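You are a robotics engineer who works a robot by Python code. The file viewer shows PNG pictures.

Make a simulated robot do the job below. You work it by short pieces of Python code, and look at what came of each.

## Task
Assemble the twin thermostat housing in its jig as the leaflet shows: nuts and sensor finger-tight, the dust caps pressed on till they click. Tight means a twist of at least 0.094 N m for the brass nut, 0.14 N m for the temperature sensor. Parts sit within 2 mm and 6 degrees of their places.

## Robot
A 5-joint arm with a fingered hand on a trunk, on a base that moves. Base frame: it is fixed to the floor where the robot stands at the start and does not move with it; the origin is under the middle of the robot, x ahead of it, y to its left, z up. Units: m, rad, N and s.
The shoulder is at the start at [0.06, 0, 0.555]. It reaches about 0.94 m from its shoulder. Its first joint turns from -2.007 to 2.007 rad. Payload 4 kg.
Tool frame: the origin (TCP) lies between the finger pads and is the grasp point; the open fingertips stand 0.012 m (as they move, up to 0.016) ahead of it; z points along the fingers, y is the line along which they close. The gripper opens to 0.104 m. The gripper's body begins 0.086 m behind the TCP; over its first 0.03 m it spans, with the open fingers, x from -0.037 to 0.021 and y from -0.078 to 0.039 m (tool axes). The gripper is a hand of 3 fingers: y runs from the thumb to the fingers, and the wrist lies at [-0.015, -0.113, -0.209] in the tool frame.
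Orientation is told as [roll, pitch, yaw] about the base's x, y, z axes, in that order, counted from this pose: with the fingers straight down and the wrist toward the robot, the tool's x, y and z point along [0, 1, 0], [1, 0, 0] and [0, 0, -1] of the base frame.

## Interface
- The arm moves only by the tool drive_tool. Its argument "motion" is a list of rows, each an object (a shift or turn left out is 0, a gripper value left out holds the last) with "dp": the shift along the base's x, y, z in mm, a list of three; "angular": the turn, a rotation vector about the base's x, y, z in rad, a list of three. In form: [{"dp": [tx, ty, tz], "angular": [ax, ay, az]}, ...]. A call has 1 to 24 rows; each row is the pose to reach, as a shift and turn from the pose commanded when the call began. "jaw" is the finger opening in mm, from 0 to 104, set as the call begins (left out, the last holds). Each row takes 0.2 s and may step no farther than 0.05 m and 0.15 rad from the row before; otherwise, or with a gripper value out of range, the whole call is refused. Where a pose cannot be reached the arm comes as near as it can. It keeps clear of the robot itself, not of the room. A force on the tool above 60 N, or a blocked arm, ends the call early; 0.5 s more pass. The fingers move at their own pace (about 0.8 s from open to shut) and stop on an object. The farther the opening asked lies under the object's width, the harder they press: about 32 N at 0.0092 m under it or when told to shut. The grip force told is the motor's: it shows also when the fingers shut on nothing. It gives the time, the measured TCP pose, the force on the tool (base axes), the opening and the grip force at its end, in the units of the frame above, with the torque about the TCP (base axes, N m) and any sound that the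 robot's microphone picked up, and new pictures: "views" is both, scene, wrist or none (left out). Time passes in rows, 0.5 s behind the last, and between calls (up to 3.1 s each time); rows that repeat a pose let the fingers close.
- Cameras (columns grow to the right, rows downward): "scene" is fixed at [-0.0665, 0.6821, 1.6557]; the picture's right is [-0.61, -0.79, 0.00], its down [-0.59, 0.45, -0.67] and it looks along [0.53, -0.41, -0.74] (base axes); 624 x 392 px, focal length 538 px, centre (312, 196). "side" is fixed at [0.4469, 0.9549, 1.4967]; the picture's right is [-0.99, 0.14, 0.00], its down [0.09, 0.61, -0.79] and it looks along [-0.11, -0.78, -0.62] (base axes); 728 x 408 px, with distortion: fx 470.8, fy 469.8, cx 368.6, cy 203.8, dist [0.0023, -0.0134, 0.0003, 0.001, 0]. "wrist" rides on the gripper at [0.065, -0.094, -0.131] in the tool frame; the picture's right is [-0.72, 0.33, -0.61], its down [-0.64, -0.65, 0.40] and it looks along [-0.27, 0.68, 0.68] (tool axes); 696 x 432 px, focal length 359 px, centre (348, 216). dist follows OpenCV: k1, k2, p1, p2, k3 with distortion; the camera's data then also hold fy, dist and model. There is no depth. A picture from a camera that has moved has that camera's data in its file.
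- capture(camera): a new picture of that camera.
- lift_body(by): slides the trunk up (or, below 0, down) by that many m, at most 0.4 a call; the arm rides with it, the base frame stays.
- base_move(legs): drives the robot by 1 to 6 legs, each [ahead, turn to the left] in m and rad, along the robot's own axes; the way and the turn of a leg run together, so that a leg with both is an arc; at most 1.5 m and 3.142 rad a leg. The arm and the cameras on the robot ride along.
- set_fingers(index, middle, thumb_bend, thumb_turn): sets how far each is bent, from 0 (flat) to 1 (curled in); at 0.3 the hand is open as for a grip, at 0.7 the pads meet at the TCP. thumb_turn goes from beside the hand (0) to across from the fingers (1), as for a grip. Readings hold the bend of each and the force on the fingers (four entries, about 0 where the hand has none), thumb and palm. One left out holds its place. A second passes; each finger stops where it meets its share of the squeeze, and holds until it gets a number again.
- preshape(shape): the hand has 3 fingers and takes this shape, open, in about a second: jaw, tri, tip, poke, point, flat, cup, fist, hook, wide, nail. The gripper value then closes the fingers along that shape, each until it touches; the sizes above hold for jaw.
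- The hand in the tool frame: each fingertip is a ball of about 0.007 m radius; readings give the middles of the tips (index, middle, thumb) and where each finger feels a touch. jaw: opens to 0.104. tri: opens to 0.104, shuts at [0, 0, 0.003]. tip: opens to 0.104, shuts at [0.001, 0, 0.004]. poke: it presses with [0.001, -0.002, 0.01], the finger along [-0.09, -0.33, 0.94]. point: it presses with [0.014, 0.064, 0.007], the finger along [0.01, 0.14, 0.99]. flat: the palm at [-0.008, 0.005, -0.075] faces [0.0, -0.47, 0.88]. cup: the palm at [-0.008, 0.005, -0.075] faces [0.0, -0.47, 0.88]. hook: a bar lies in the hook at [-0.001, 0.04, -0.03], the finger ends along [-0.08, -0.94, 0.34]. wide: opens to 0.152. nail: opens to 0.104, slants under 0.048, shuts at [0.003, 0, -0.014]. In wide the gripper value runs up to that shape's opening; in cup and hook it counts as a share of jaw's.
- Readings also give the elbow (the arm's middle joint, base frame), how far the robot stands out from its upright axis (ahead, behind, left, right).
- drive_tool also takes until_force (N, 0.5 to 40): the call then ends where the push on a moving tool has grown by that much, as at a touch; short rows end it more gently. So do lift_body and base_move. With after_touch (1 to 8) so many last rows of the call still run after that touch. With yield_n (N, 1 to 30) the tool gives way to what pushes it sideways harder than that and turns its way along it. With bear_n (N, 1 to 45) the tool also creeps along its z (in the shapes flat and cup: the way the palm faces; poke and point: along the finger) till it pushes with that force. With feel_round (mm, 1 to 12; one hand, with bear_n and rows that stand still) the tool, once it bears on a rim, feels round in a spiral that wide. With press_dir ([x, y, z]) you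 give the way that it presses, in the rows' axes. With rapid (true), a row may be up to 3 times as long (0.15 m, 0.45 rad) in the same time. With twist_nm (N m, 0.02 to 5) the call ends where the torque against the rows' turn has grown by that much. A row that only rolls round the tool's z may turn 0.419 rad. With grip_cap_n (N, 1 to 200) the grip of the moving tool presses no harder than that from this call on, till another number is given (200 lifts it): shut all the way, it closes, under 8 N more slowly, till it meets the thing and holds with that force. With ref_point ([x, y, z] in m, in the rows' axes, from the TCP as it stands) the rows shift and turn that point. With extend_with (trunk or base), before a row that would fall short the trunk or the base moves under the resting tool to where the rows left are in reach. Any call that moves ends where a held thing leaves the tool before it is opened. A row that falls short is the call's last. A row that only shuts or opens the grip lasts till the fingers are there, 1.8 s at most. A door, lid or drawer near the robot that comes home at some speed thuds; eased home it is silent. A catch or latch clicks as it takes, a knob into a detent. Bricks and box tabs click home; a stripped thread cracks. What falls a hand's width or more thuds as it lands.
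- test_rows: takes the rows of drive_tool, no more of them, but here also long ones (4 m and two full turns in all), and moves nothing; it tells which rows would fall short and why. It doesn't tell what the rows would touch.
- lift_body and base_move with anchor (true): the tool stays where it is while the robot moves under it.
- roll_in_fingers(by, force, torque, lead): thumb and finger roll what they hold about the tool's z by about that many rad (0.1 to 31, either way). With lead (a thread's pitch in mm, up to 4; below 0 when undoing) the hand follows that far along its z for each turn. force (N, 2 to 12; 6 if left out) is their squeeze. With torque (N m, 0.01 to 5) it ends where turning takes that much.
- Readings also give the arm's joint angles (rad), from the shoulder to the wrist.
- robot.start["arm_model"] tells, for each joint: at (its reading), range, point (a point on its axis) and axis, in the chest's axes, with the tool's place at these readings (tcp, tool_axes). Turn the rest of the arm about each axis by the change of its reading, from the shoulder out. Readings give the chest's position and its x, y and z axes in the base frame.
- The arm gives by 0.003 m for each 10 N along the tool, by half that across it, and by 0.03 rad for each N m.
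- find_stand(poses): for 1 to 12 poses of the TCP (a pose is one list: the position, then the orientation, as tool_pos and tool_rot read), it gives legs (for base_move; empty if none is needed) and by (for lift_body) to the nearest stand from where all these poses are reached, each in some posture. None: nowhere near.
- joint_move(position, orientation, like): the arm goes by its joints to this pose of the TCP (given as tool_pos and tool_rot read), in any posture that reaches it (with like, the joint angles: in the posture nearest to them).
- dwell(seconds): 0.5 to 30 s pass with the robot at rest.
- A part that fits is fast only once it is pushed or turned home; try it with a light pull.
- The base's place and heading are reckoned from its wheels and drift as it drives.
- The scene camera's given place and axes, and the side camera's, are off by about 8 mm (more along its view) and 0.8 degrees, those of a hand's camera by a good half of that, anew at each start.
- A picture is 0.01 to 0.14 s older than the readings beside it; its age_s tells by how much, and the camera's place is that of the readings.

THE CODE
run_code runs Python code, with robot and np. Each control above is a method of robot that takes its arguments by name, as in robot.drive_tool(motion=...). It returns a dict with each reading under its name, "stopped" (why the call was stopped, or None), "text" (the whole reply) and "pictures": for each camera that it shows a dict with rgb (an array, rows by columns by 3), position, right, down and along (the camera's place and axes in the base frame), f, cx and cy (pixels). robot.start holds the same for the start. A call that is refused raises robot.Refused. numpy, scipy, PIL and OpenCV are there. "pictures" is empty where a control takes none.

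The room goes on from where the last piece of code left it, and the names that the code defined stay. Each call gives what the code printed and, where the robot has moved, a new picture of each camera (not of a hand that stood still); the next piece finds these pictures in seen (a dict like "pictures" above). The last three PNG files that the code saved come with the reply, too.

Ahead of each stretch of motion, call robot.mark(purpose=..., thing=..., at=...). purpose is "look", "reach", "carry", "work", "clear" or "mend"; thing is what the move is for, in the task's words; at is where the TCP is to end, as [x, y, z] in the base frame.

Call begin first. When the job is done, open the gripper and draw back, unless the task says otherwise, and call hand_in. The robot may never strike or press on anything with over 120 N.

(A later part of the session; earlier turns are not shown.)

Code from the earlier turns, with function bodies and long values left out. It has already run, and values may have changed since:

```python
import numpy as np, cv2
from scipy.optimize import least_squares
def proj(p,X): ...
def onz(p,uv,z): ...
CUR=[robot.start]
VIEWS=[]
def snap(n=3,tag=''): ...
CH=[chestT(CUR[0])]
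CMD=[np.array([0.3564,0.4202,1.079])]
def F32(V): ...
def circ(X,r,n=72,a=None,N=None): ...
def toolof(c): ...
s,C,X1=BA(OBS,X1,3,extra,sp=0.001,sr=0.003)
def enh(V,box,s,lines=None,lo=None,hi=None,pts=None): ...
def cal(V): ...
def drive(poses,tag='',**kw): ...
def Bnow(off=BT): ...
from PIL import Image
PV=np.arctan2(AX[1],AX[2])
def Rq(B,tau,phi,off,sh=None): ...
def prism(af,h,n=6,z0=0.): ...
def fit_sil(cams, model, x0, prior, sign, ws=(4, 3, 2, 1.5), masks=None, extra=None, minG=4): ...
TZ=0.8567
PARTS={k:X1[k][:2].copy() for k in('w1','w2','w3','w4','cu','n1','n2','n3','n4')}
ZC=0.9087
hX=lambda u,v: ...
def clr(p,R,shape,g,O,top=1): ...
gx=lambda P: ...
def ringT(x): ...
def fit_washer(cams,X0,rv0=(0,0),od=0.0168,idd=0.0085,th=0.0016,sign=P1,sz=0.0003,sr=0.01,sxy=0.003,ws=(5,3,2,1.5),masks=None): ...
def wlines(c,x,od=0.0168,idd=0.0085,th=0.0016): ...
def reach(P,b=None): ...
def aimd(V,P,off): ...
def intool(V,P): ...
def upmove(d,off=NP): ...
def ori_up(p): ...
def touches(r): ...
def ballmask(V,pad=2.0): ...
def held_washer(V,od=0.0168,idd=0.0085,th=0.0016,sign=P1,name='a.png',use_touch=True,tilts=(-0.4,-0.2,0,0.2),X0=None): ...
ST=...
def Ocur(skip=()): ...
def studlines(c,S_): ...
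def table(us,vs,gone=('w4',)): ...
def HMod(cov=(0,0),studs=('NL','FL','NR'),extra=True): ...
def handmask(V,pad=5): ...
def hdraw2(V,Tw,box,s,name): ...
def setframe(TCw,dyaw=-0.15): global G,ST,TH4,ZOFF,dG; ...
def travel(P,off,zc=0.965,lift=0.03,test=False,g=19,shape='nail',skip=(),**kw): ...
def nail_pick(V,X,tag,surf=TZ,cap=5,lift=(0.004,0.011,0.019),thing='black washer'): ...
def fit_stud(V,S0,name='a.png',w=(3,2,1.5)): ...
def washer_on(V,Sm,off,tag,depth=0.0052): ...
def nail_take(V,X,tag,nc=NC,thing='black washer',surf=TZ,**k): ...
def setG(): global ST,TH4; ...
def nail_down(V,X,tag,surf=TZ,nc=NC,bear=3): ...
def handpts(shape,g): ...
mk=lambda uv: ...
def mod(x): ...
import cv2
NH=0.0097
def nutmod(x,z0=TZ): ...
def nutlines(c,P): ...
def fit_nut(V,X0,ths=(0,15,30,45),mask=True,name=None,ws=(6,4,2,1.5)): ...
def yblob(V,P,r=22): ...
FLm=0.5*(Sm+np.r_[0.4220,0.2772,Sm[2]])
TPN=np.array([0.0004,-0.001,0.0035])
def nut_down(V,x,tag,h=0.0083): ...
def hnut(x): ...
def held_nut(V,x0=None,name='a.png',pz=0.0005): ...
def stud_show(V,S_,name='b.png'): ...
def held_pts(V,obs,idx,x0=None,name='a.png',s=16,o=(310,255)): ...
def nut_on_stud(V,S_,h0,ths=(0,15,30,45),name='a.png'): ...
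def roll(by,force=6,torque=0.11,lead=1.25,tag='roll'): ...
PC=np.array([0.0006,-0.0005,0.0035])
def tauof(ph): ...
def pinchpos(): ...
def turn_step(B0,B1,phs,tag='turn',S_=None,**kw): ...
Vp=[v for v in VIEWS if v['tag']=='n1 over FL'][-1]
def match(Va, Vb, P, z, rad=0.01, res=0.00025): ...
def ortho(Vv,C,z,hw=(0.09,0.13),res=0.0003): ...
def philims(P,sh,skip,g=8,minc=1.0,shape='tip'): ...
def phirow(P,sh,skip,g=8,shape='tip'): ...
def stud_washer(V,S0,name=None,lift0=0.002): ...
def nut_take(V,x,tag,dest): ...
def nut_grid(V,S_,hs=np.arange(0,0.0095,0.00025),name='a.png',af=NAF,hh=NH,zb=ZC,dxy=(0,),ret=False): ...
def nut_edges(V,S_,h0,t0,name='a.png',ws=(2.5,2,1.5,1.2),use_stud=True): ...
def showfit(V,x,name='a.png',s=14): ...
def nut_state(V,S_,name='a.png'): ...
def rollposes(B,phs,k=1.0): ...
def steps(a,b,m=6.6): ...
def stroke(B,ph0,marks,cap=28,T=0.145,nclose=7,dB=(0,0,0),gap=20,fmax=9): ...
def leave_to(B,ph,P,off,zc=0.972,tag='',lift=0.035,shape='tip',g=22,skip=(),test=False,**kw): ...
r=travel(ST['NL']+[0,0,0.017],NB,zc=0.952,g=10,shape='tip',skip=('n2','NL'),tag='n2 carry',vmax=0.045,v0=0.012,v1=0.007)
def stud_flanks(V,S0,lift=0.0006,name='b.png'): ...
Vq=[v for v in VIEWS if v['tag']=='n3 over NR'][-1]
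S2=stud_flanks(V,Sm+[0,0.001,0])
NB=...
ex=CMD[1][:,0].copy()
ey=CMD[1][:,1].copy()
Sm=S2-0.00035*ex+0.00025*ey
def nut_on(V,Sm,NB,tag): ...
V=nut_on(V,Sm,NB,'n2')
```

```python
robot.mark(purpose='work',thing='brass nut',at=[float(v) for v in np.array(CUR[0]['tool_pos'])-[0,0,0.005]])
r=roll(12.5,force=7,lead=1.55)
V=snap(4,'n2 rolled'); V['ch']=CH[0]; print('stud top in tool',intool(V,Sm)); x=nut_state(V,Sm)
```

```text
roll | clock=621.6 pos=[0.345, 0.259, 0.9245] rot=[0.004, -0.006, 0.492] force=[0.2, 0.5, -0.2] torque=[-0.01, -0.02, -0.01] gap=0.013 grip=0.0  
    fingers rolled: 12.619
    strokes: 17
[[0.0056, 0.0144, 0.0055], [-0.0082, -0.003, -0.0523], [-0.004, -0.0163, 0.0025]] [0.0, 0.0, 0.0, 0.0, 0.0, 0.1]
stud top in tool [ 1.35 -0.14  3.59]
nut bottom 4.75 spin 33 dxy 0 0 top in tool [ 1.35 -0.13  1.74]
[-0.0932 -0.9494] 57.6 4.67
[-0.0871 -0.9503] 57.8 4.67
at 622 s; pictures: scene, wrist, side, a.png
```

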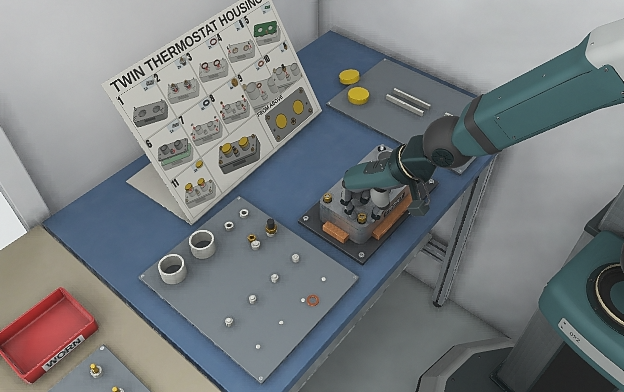

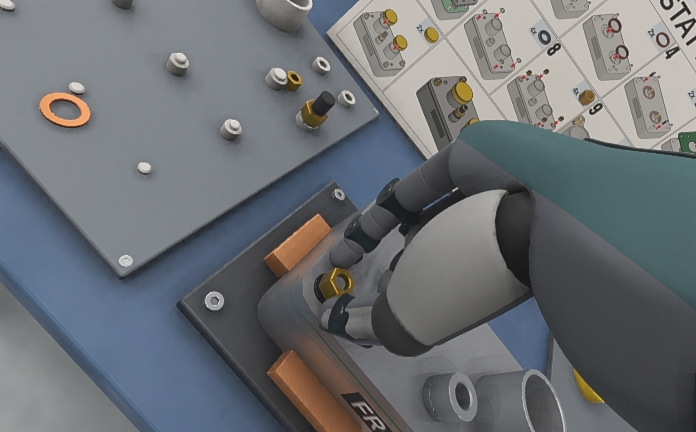

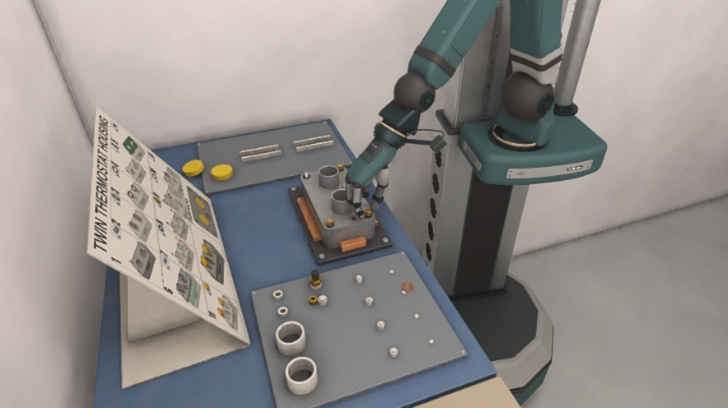

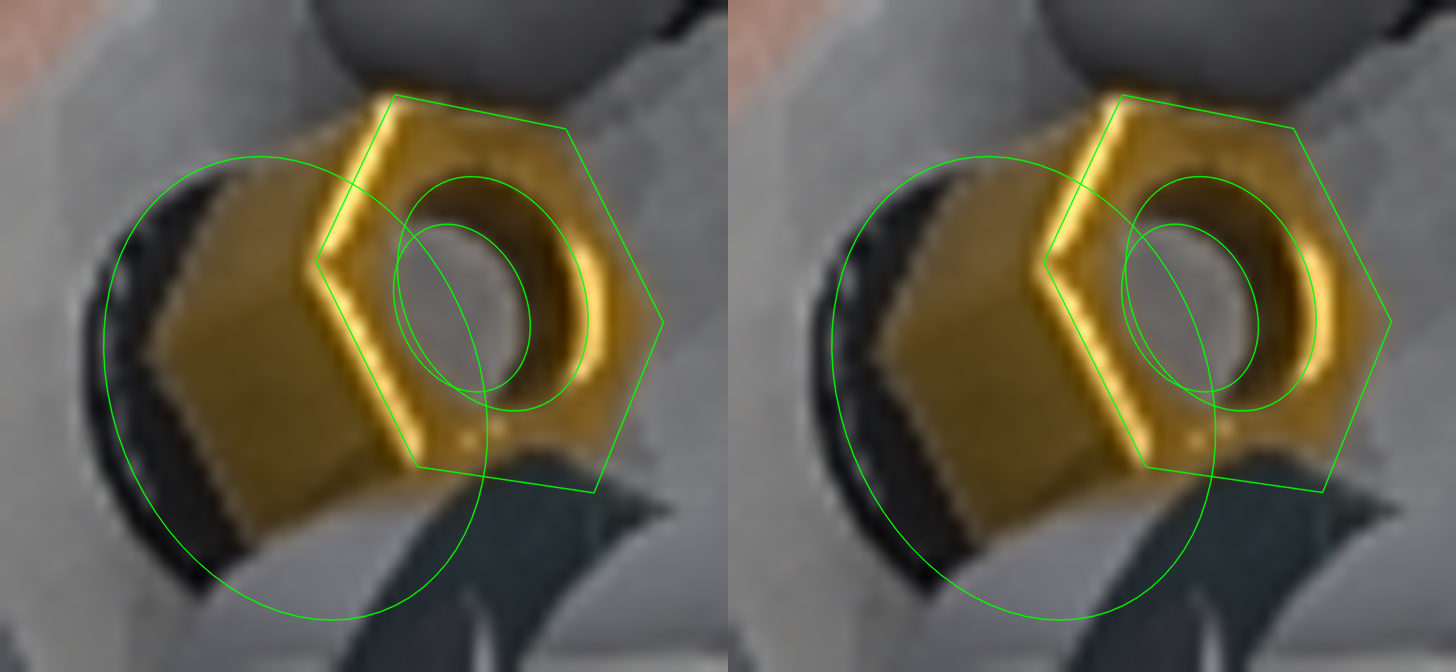

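```python
Sm=Sm+[-0.0001,-0.0009,0]
r=roll(14.0,force=10,lead=1.0)
V=snap(4,'n2 rolled'); V['ch']=CH[0]; print('stud top in tool',intool(V,Sm)); x=nut_state(V,Sm)
```

```text
roll | clock=653.1 pos=[0.3461, 0.2594, 0.9218] rot=[0.004, -0.008, 0.491] force=[-1.1, 0.5, 3.1] torque=[0.02, -0.03, -0.06] gap=0.0078 grip=8.6 STOP: the wrist has no room to roll
    mean force: [1.31, 0.04, 4.08]
    touch: [[0.0028, 0.0073, 0.0065], -, [0.0002, -0.0082, 0.0027]]
    fingers rolled: 8.744
    strokes: 12
    stopped: the wrist has no room to roll
[[0.0015, 0.0103, 0.0036], [-0.0081, -0.0032, -0.0576], [0.0006, -0.0133, 0.0028]] [11.1, 0.0, 0.1, 0.0, 8.6, 0.0]
stud top in tool [ 0.7  -1.37  0.7 ]
nut bottom 2.0 spin 3 dxy 0 0 top in tool [ 0.7  -1.37  1.6 ]
[0.0452 0.4159] 12.1 2.0
[0.1162 0.4337] 12.8 2.02
at 653 s; pictures: scene, wrist, side, a.png
```

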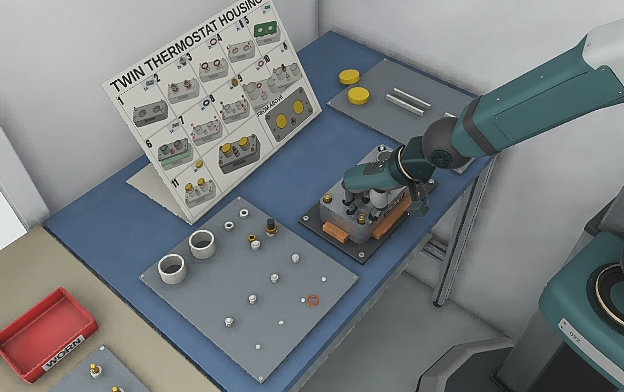

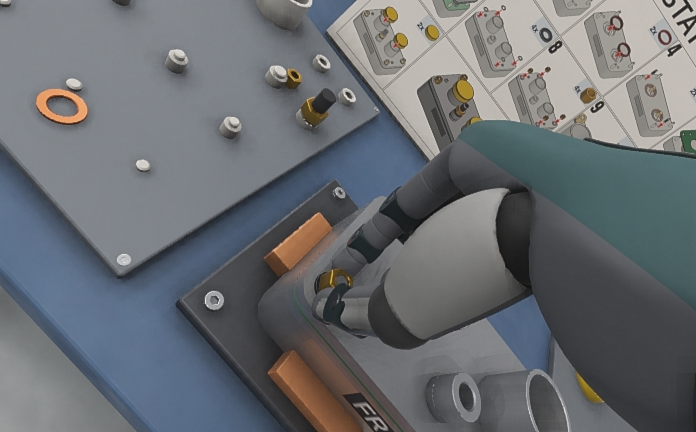

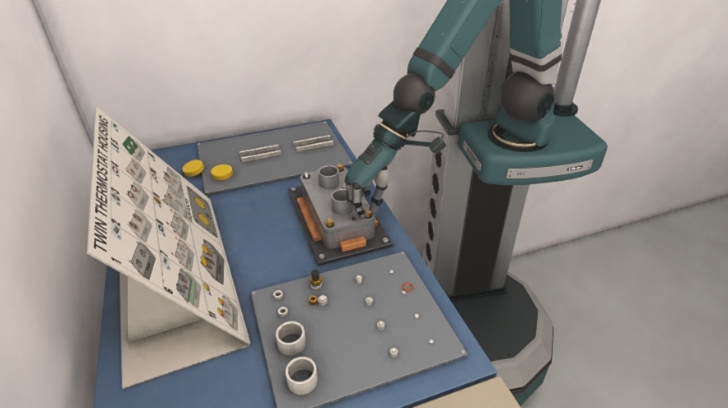

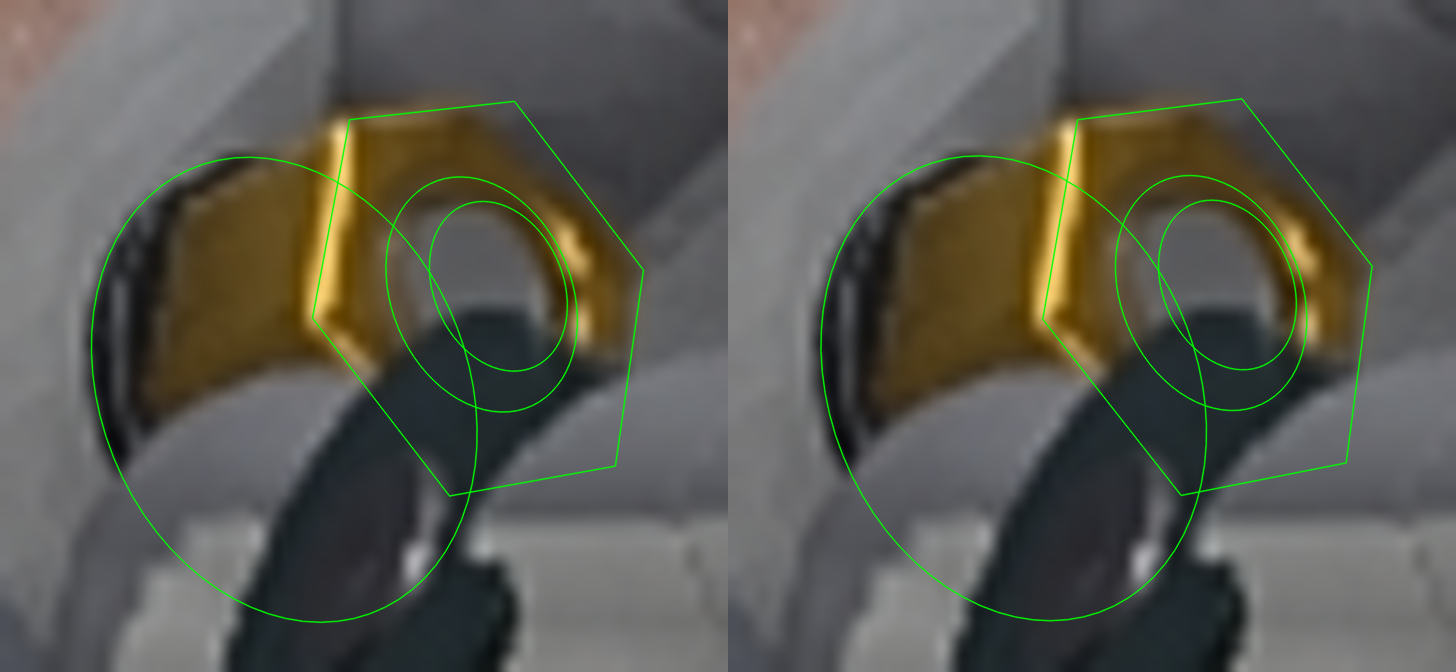

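```python
Bs=Bnow(PC)+[0,0,0.0014]; print(Bs)
r=drive(rollposes(Bs,[0]+steps(0,36,7.3)),'wind back',jaw=20,grip_cap_n=28); print(r['fingertips'][::2],r['finger forces'],pinchpos()[0])
V=snap(4,'n2 wound'); V['ch']=CH[0]; x=nut_state(V,Sm); print(intool(V,np.r_[x[:2],ZC+x[3]+NH-0.0015]))
```

```text
[0.345  0.2589 0.9198]
wind back | clock=654.8 pos=[0.3441, 0.2606, 0.9214] rot=[-0.435, -0.045, 1.041] force=[-0.4, 0.3, 0.4] torque=[-0.03, 0.01, -0.01] gap=0.0179 grip=0.1  
    touch: [-, -, [0.0028, -0.021, 0.0121]]
    joints allow a turn about the tool's z of: [0.0, 0.0]
[[0.0003, 0.017, 0.0047], [0.0004, -0.0179, 0.0032]] [0.0, 0.0, 0.0, 0.0, 1.0, 0.1] [0.3447 0.2598 0.918 ]
nut bottom 2.5 spin 15 dxy 0 0 top in tool [ 0.23 -1.91  2.57]
[0.0754 0.876 ] 13.9 2.48
[0.0973 0.8854] 13.9 2.46
[ 1.23 -1.19  3.83]
at 655 s; pictures: scene, wrist, side, a.png
```

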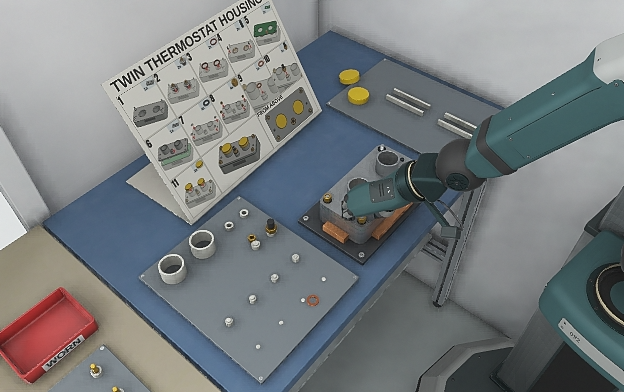

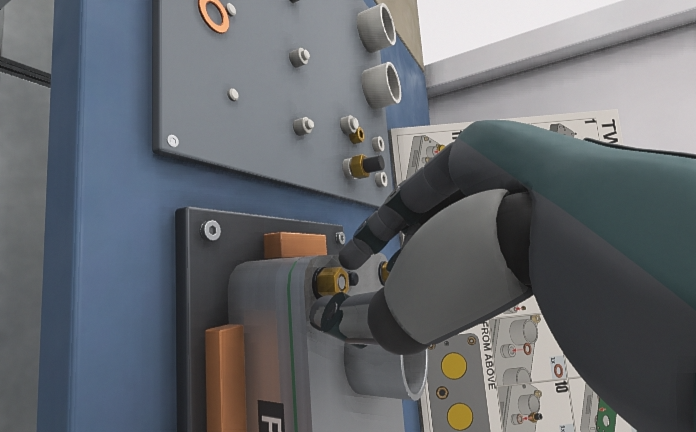

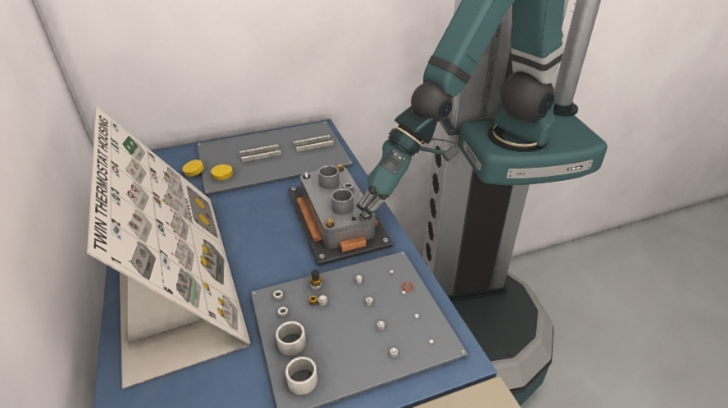

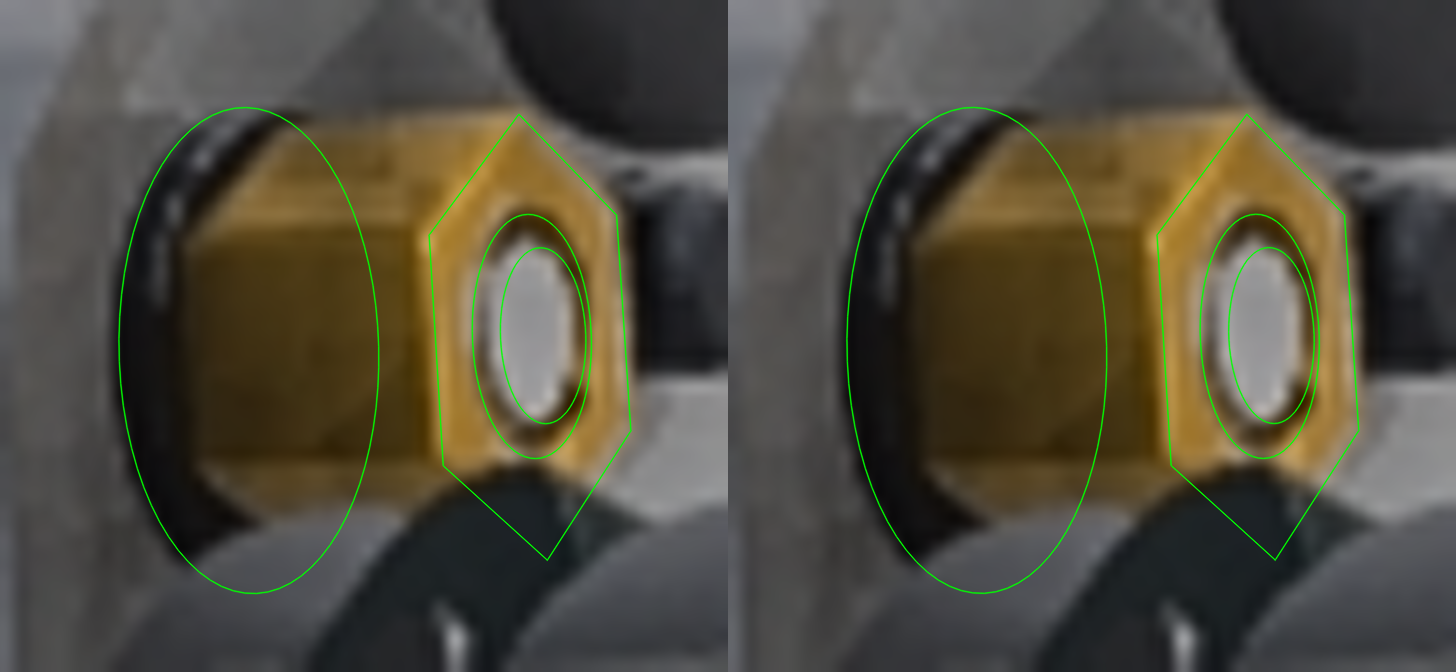

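```python
ph,Bs2,Ts=stroke(Bs+[-0.0003,0,0.0004],36,(23,12,3,-4),nclose=7)
V=snap(4,'n2 stroke'); V['ch']=CH[0]; x=nut_state(V,Sm)
```

```text
squeeze | clock=657.3 pos=[0.3433, 0.2617, 0.9221] rot=[-0.432, -0.047, 1.038] force=[0.4, -2.0, -0.8] torque=[0.0, -0.01, 0.04] gap=0.0053 grip=15.5  
    mean force: [0.66, -1.14, 0.13]
    touch: [[-0.0004, 0.0053, 0.0047], -, [-0.0003, -0.008, 0.0027]]
    joints allow a turn about the tool's z of: [0.0, 0.0]
    [[0.0013, 0.0089, 0.004], [-0.001, -0.0132, 0.0032]] [23.5, 0.0, 0.1, 0.1, 24.9, 0.0]
turn 23 | clock=658.7 pos=[0.3438, 0.2613, 0.9223] rot=[-0.264, -0.047, 0.849] force=[2.0, 1.8, -0.3] torque=[0.04, -0.06, 0.08] gap=0.0053 grip=27.6  
    touch: [[-0.0003, 0.0049, 0.0044], -, [-0.0009, -0.0079, 0.0027]]
    joints allow a turn about the tool's z of: [0.0, 0.0]
    [[0.0013, 0.0089, 0.004], [-0.001, -0.0132, 0.0032]] [28.2, 0.1, 0.0, 0.0, 26.5, 0.1]
turn 12 | clock=659.6 pos=[0.3447, 0.2593, 0.9222] rot=[-0.132, -0.051, 0.677] force=[-1.1, 3.6, 0.4] torque=[-0.02, -0.01, 0.14] gap=0.0052 grip=28.0  
    touch: [[0.0002, 0.006, 0.0035], -, [0.0005, -0.008, 0.0028]]
    joints allow a turn about the tool's z of: [0.0, 0.0]
    [[0.0013, 0.0089, 0.004], [-0.0017, -0.0125, 0.003]] [30.0, 0.0, 0.1, 0.0, 27.1, 0.0]
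turn 3 | clock=660.3 pos=[0.3448, 0.2589, 0.9223] rot=[-0.031, -0.053, 0.54] force=[0.1, 2.4, -0.7] torque=[-0.01, 0.0, 0.15] gap=0.0052 grip=27.9  
    touch: [[0.0, 0.0061, 0.0048], -, [-0.0002, -0.0075, 0.0032]]
    joints allow a turn about the tool's z of: [0.0, 0.0]
    [[0.0013, 0.0089, 0.004], [-0.0017, -0.0125, 0.003]] [30.4, 0.0, 0.0, 0.0, 28.6, 0.0]
open | clock=662.1 pos=[0.3455, 0.2577, 0.9229] rot=[-0.034, -0.056, 0.535] force=[-0.5, -1.1, 0.5] torque=[0.02, 0.0, 0.0] gap=0.02 grip=0.1  
    mean force: [0.05, 0.42, -0.68]
    joints allow a turn about the tool's z of: [0.0, 0.0]
T [0.04, 0.08, 0.14, 0.15]
nut bottom 2.25 spin 51 dxy 0 0 top in tool [ 1.5  -0.65  2.48]
[0.391  0.3376] 51.3 1.85
[0.3923 0.338 ] 51.5 1.84
at 662 s; pictures: scene, wrist, side, a.png
```

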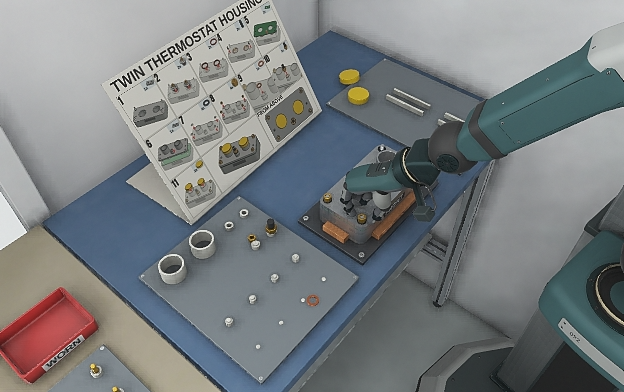

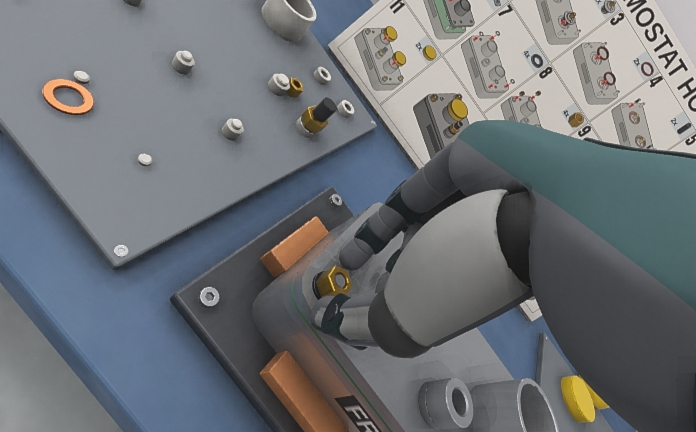

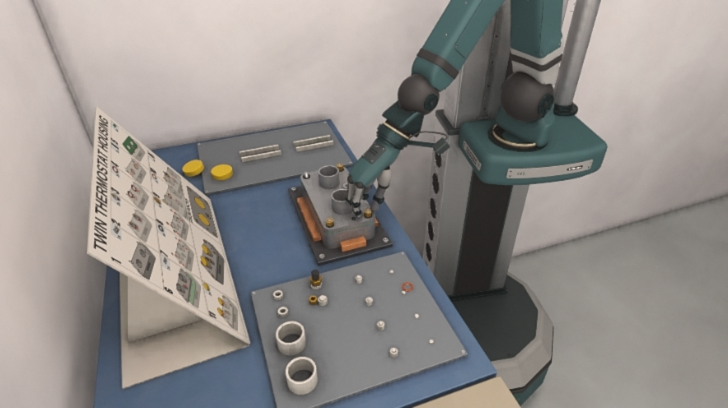

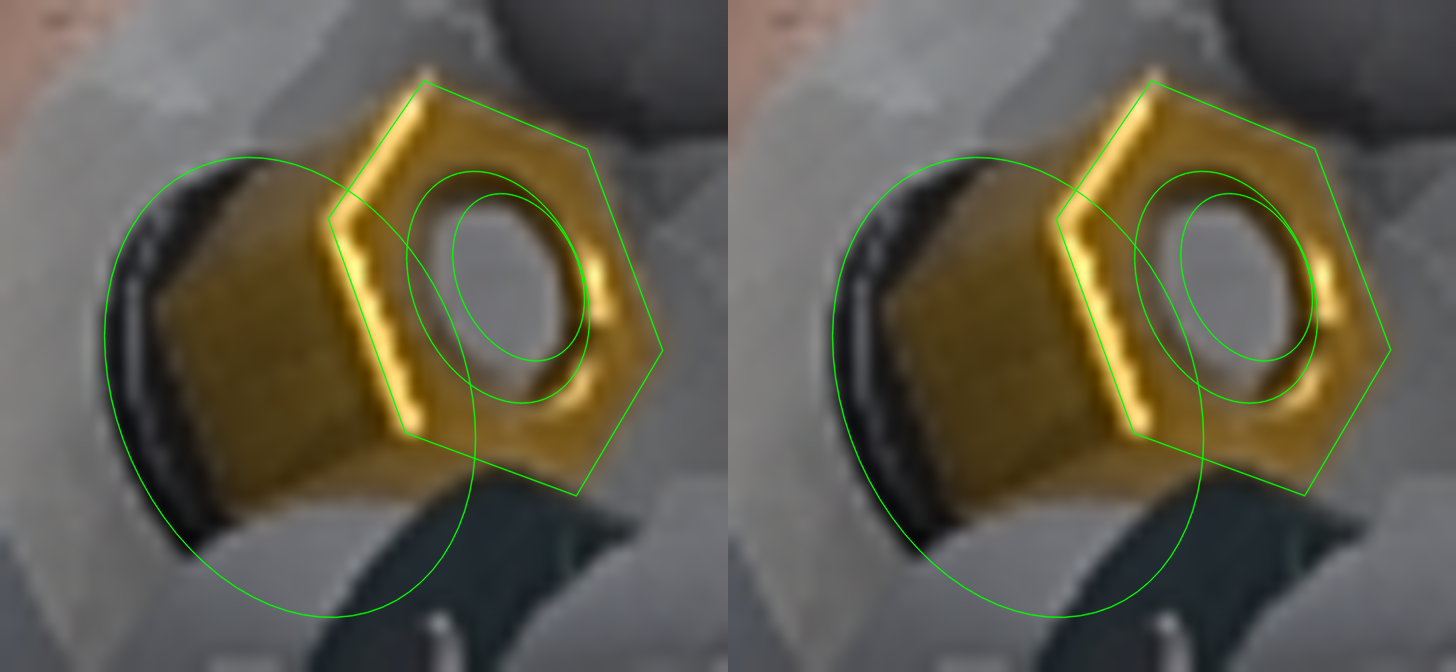

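```python
ST['NL']=np.r_[x[:2],0.9213]; PARTS['n2']=np.array([0.,0.06])
c=cal(V)
for nm,uv,z in (('pA',(283,83),0.8692),('n4',(295,86),0.8664),('senstop',(327,104),0.891)): print(nm,np.array(onz(c,np.array(uv,float),z)).ravel().round(4))
print(gx(X1['pA']),gx([*PARTS['n4'],0]),gx(X1['senstop']))
N4=gx([*PARTS['n4'],0])[:2]; pa,Ra=Rq(np.r_[N4,TZ+0.0095],PV,0,TPN); ex,ey=Ra[:,0],Ra[:,1]
for o in Ocur(('n4',)):
    d=np.r_[o[1]-N4,0]
    if np.linalg.norm(d)<0.08: print(o[0],(d@ex*1e3).round(1),(d@ey*1e3).round(1),o[2],round(o[3]-TZ,4))
for dx in (0,-3,-5,-7):
    for dy in (0,4,8,12):
        p,R=Rq(np.r_[N4,TZ+0.0095]+(ex*dx+ey*dy)*1e-3,PV,0,TPN); print(dx,dy,min(clr(p,R,'tip',g,Ocur(('n4',)),top=2) for g in (10,20)))
p,R=Rq(np.r_[N4,TZ+0.0158],PV,0,TPN); print(clr(p,R,'tip',6,Ocur(('n4',)),top=3))
```

```text
pA [0.4378 0.4208 0.8692]
n4 [0.4542 0.4215 0.8664]
senstop [0.4483 0.3851 0.891 ]
[0.4419 0.4264 0.8692] [0.458  0.4234 0.    ] [0.4523 0.3842 0.8912]
pA 11.9 -11.1 0.008 0.0095
pA 11.9 -11.1 0.0053 0.0125
dw1top -53.2 37.7 0.0075 0.0093
dw2top -16.0 52.6 0.0075 0.0093
sensor -28.1 -28.0 0.011 0.0203
sensor -28.1 -28.0 0.007 0.0353
0 0 [(-2.6, 'ttip', 'pA'), (-0.9, 'ttip', 'pA')]
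0 4 [(-2.8, 'ttip', 'pA'), (-0.6, 'ttip', 'pA')]
0 8 [(-2.0, 'ttip', 'pA'), (-0.7, 'ttip', 'pA')]
0 12 [(-1.6, 'ttip', 'pA'), (0.6, 'ttip', 'pA')]
-3 0 [(-0.8, 'ttip', 'pA'), (1.9, 'ttip', 'pA')]
-3 4 [(-0.6, 'ttip', 'pA'), (2.1, 'ttip', 'pA')]
-3 8 [(-0.6, 'ttip', 'pA'), (1.9, 'ttip', 'pA')]
-3 12 [(1.2, 'ttip', 'pA'), (3.2, 'ttip', 'pA')]
-5 0 [(1.2, 'ttip', 'pA'), (2.9, 'tIP', 'sensor')]
-5 4 [(1.3, 'ttip', 'pA'), (2.8, 'tIP', 'sensor')]
-5 8 [(1.3, 'ttip', 'pA'), (3.8, 'ttip', 'pA')]
-5 12 [(2.6, 'ttip', 'pA'), (4.9, 'ttip', 'pA')]
-7 0 [(0.7, 'tIP', 'sensor'), (3.6, 'ttip', 'sensor')]
-7 4 [(1.1, 'tIP', 'sensor'), (3.2, 'ttip', 'pA')]
-7 8 [(2.3, 'tIP', 'sensor'), (3.2, 'ttip', 'pA')]
-7 12 [(4.3, 'ttip', 'pA'), (4.5, 'tIP', 'sensor')]
[(0.4, 'ttip', 'pA'), (0.7, 'ttip', 'pA'), (10.7, 'tIP', 'sensor')]
at 662 s; pictures: none, as the robot has not moved
```

```python
N4=np.array([0.4565,0.4225])
robot.mark(purpose='reach',thing='brass nut',at=[float(v) for v in Rq(np.r_[N4,TZ+0.016],PV,0,TPN)[0]])
P_=leave_to(Bs2,ph,np.r_[N4,TZ+0.042],TPN,zc=0.962,skip=('NL',),test=True)
r=drive(P_[:3],'up'  ) if False else None
r=drive(P_,'to n4')
V=snap(5,'n4 hover'); V['ch']=CH[0]
x,im=fit_nut(V,yblob(V,np.r_[N4,TZ+0.005],18),name='a.png',ths=(15,30)); print((x[:2]-N4)*1e3)
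```

```text
8 clear [(15.2, 'ttip', 'sensor', 7), (19.8, 'ttip', 'sensor', 6), (20.0, 'itip', 'dwL', 0)]
to n4 | clock=664.1 pos=[0.4585, 0.4223, 0.9015] rot=[0.004, -0.006, 0.635] force=[-0.8, -0.9, -0.6] torque=[0.0, 0.03, 0.05] gap=0.02 grip=0.0  
    joints allow a turn about the tool's z of: [0.0, 0.0]
nut [0.4577 0.4246] 30.4 0.2 39 [ 1.32  0.84 35.8 ] [np.float64(0.21), np.float64(0.2)]
[1.2467 2.1223]
at 664 s; pictures: scene, wrist, side, a.png
```

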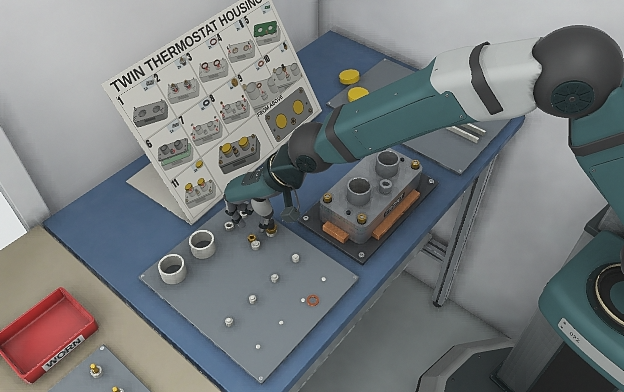

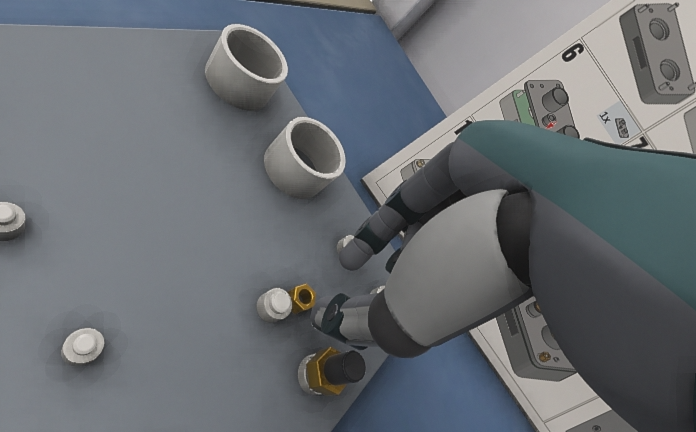

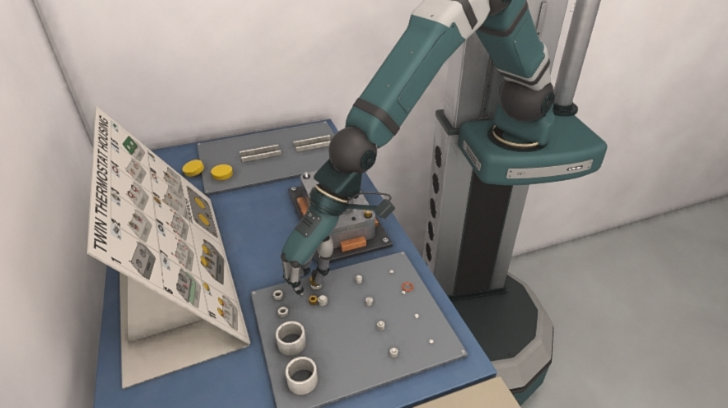

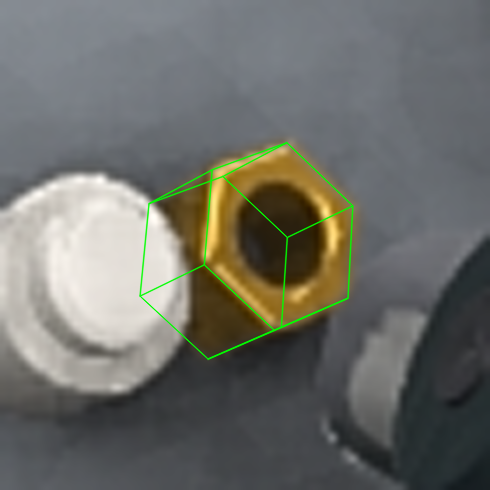

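```python
c=cal(V); VS1=V
pAt=np.array(onz(c,np.array([282.0,301.5]),0.8692)).ravel(); print('pA',pAt,intool(V,pAt),'sensor top',intool(V,np.array(onz(c,np.array([352.,367.]),0.891)).ravel()))
XN=x; ex=CMD[1][:,0].copy(); ey=CMD[1][:,1].copy()
Bt=aimd(V,[x[0],x[1],TZ+0.0150],TPN)-0.0008*ex; print((Bt-Bnow(TPN))*1e3)
robot.mark(purpose='work',thing='brass nut',at=[float(v) for v in Rq(Bt-0.0065*ex+0.012*ey,PV,0,TPN)[0]])
r=drive([Rq(Bt+[0,0,z],PV,0,TPN) for z in (0.020,0.012,0.006,0.002,0,0)],'on n4',jaw=6,bear_n=2.5); print(r['fingertips'],r['finger forces'])
B0=Bnow(TPN)
if r['contact_force'][2]>1 and r['tool_pos'][2]>TZ+0.016:
    r=drive([Rq(B0+s*(-0.0065*ex+0.012*ey),PV,0,TPN) for s in (0.2,0.5,0.8,1)],'slide n4',bear_n=2.5); print(r['fingertips'],r['finger forces'])
V=snap(4,'n4 slid'); V['ch']=CH[0]
Image.fromarray(enh(V,(280,240,380,340),9,lo=10,hi=220)).save('a.png')
```

```text
pA [0.4414 0.4263 0.8692] [ 12.41 -11.28  32.97] sensor top [-25.52 -28.04  10.94]
[  1.4873   1.3985 -26.9886]
on n4 | clock=665.7 pos=[0.4599, 0.4246, 0.878] rot=[0.004, -0.01, 0.635] force=[-0.5, 0.9, 6.8] torque=[-0.01, 0.07, 0.0] gap=0.0053 grip=0.1  
    touch: [-, -, [-0.0004, -0.009, 0.0085]]
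    joints allow a turn about the tool's z of: [0.0, 0.0]
[[0.0018, 0.0093, 0.0041], [-0.0089, -0.0038, -0.0467], [-0.0002, -0.0102, 0.0032]] [0.0, 0.0, 0.1, 0.1, 6.4, 0.0]
slide n4 | clock=667.0 pos=[0.4723, 0.4255, 0.8769] rot=[0.004, -0.006, 0.627] force=[-0.3, -0.4, 2.4] torque=[0.0, 0.05, -0.05] gap=0.0058 grip=0.0  
    touch: [-, -, [-0.0007, -0.012, 0.01]]
    joints allow a turn about the tool's z of: [0.0, 0.0]
[[0.0018, 0.0093, 0.0041], [-0.0089, -0.0038, -0.0467], [-0.0009, -0.0122, 0.0033]] [0.1, 0.0, 0.0, 0.0, 2.4, 0.1]
at 667 s; pictures: scene, wrist, side, a.png
```

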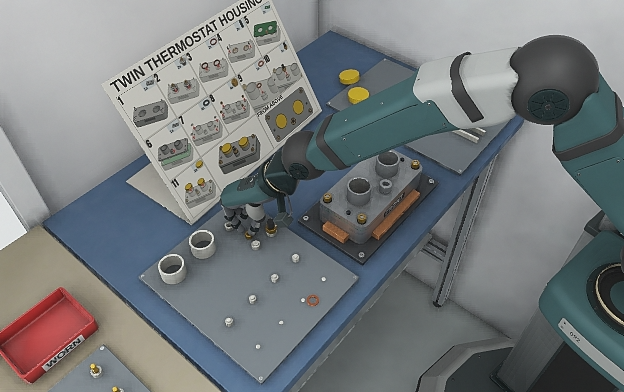

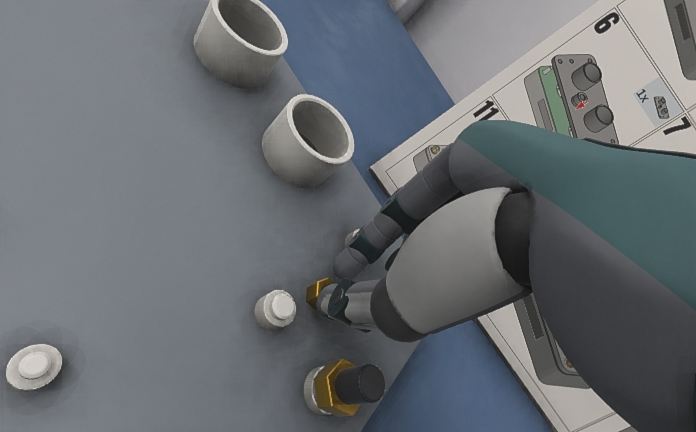

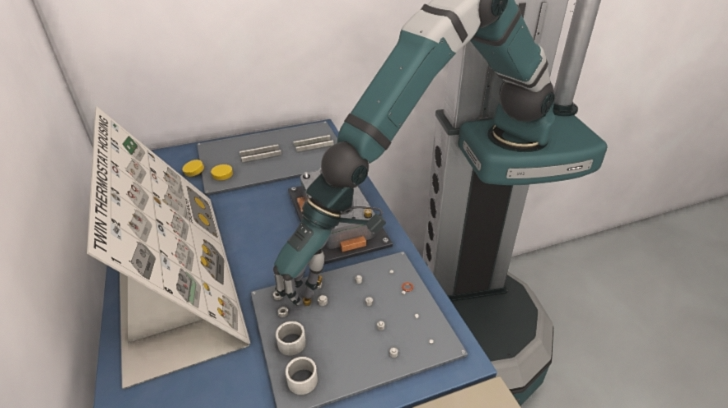

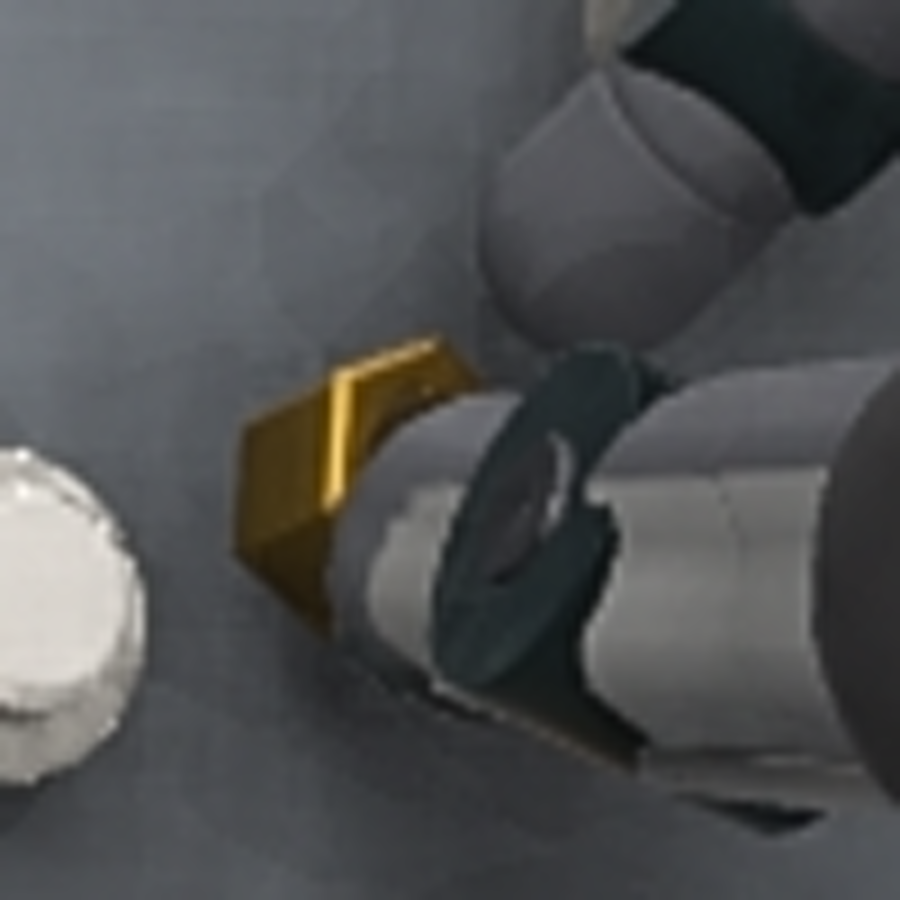

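```python
c=cal(V); obs=np.array([[337,375],[437,338],[328,510],[243,425],[233,555]])/9+[280,240]
def f(x):
    P=nutmod(x); uv=proj(c,P); top=uv[6:]; bot=uv[:6]
    return np.concatenate([(top if k<3 else bot)[np.argmin(np.linalg.norm((top if k<3 else bot)-o,axis=1))]-o for k,o in enumerate(obs)])
pa,Ra=toolof(c); g=pa+Ra@[0.001,-0.005,0.01]
so=min((least_squares(f,[g[0],g[1],np.radians(t)],x_scale=[1e-3,1e-3,0.1]) for t in (10,25,40)),key=lambda s:s.cost); x=so.x; print(x,np.degrees(x[2]),so.fun.round(1),intool(V,np.r_[x[:2],TZ+NH]),(x[:2]-XN[:2])@np.c_[ex[:2],ey[:2]]*1e3)
Bt=aimd(V,[x[0],x[1],TZ+0.0095],TPN)
for g_ in (10,20): print(clr(*Rq(Bt,PV,0,TPN),'tip',g_,Ocur(('n4',)),top=3))
robot.mark(purpose='reach',thing='brass nut',at=[float(v) for v in Rq(Bt,PV,0,TPN)[0]])
r=drive([upmove([0,0,0.003],TPN),Rq(Bt+[0,0,0.0115],PV,0,TPN),Rq(Bt+[0,0,0.0115],PV,0,TPN)],'open over n4',jaw=20)
V=snap(4,'n4 low'); V['ch']=CH[0]; x,im=fit_nut(V,x[:2],name='a.png',ths=(15,30))
```

```text
[0.4679 0.4248 0.5152] 29.521162238841914 [ 0.1 -0.1  0.2 -0.   0.3 -0.  -0.3 -0.  -0.2  0.1] [ 1.28 -4.21 11.08] [-5.8813  8.2441]
[(4.1, 'ttip', 'pA'), (6.3, 'ttip', 'pA'), (6.5, 'tIP', 'sensor')]
[(2.4, 'ttip', 'pA'), (4.0, 'tIP', 'sensor'), (4.7, 'ttip', 'pA')]
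open over n4 | clock=667.9 pos=[0.4684, 0.4249, 0.8805] rot=[0.004, -0.006, 0.627] force=[-0.7, -0.2, -0.2] torque=[0.03, 0.0, 0.02] gap=0.0188 grip=0.1  
    joints allow a turn about the tool's z of: [0.0, 0.0]
nut [0.4688 0.425 ] 31.1 0.25 34 [ 0.08 -0.88 13.36] [np.float64(0.25), np.float64(0.25)]
at 668 s; pictures: scene, wrist, side, a.png
```

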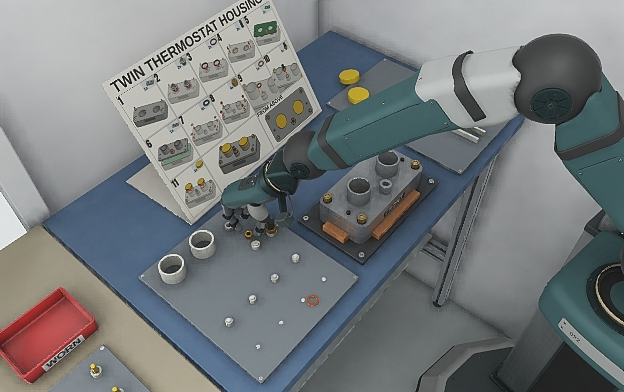

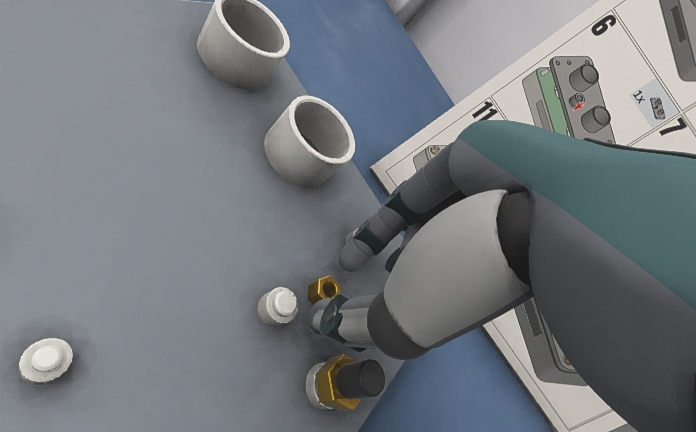

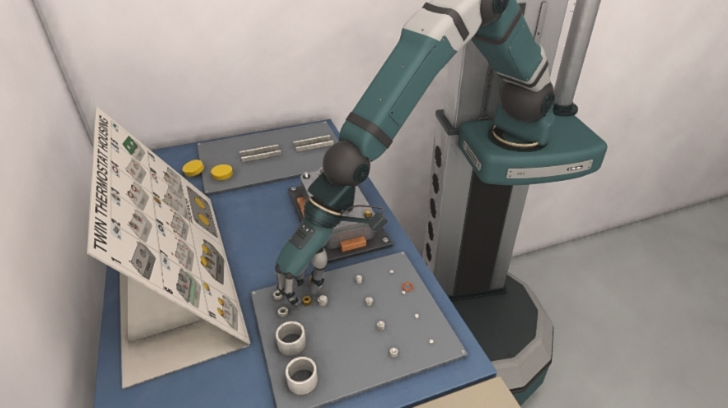

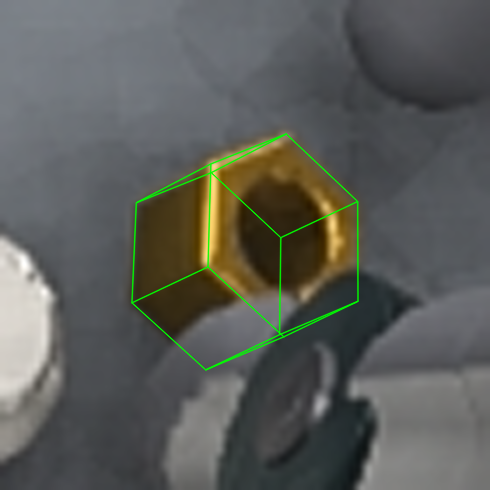

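```python
VS2=V
V=nut_take(V,x,'n4',ST['FR'])
```

```text
shift [  0.3  -0.1 -10.8]
down n4 | clock=669.0 pos=[0.4701, 0.425, 0.8715] rot=[0.006, -0.006, 0.627] force=[-0.2, -1.5, 4.5] torque=[-0.03, 0.1, 0.01] gap=0.0193 grip=0.1  
    touch: [[0.0034, 0.0175, 0.0119], -, [0.004, -0.0213, 0.0122]]
    joints allow a turn about the tool's z of: [0.0, 0.0]
[[-0.0007, 0.0165, 0.0045], [-0.0089, -0.0038, -0.0467], [-0.0005, -0.0179, 0.0031]] [0.5, 0.0, 0.0, 0.1, 3.9, 0.1]
pinch n4 | clock=670.3 pos=[0.4698, 0.4249, 0.8714] rot=[0.006, -0.008, 0.627] force=[0.4, 0.6, 2.2] torque=[0.07, 0.0, 0.02] gap=0.009 grip=6.1  
    mean force: [-0.71, -0.41, 3.43]
    touch: [[0.001, 0.0067, 0.0058], -, [-0.0001, -0.0081, 0.0035]]
    joints allow a turn about the tool's z of: [0.0, 0.0]
   tips [[0.0009, 0.0097, 0.0043], [-0.0093, -0.0044, -0.0505], [0.0004, -0.0132, 0.0034]] ff [7.5, 0.0, 0.0, 0.0, 6.2, 0.0]
lift n4 | clock=671.4 pos=[0.4699, 0.4242, 0.8807] rot=[0.005, -0.009, 0.625] force=[-0.2, 0.0, -0.9] torque=[-0.03, 0.01, 0.01] gap=0.0089 grip=6.1  
    touch: [[0.0011, 0.006, 0.004], -, [-0.0006, -0.0073, 0.003]]
    joints allow a turn about the tool's z of: [0.0, 0.0]
[[0.0009, 0.0109, 0.0036], [-0.0088, -0.0027, -0.058], [0.0004, -0.0132, 0.0034]] [5.6, 0.0, 0.0, 0.0, 5.7, 0.1]
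at 671 s; pictures: scene, wrist, side, a.png
```

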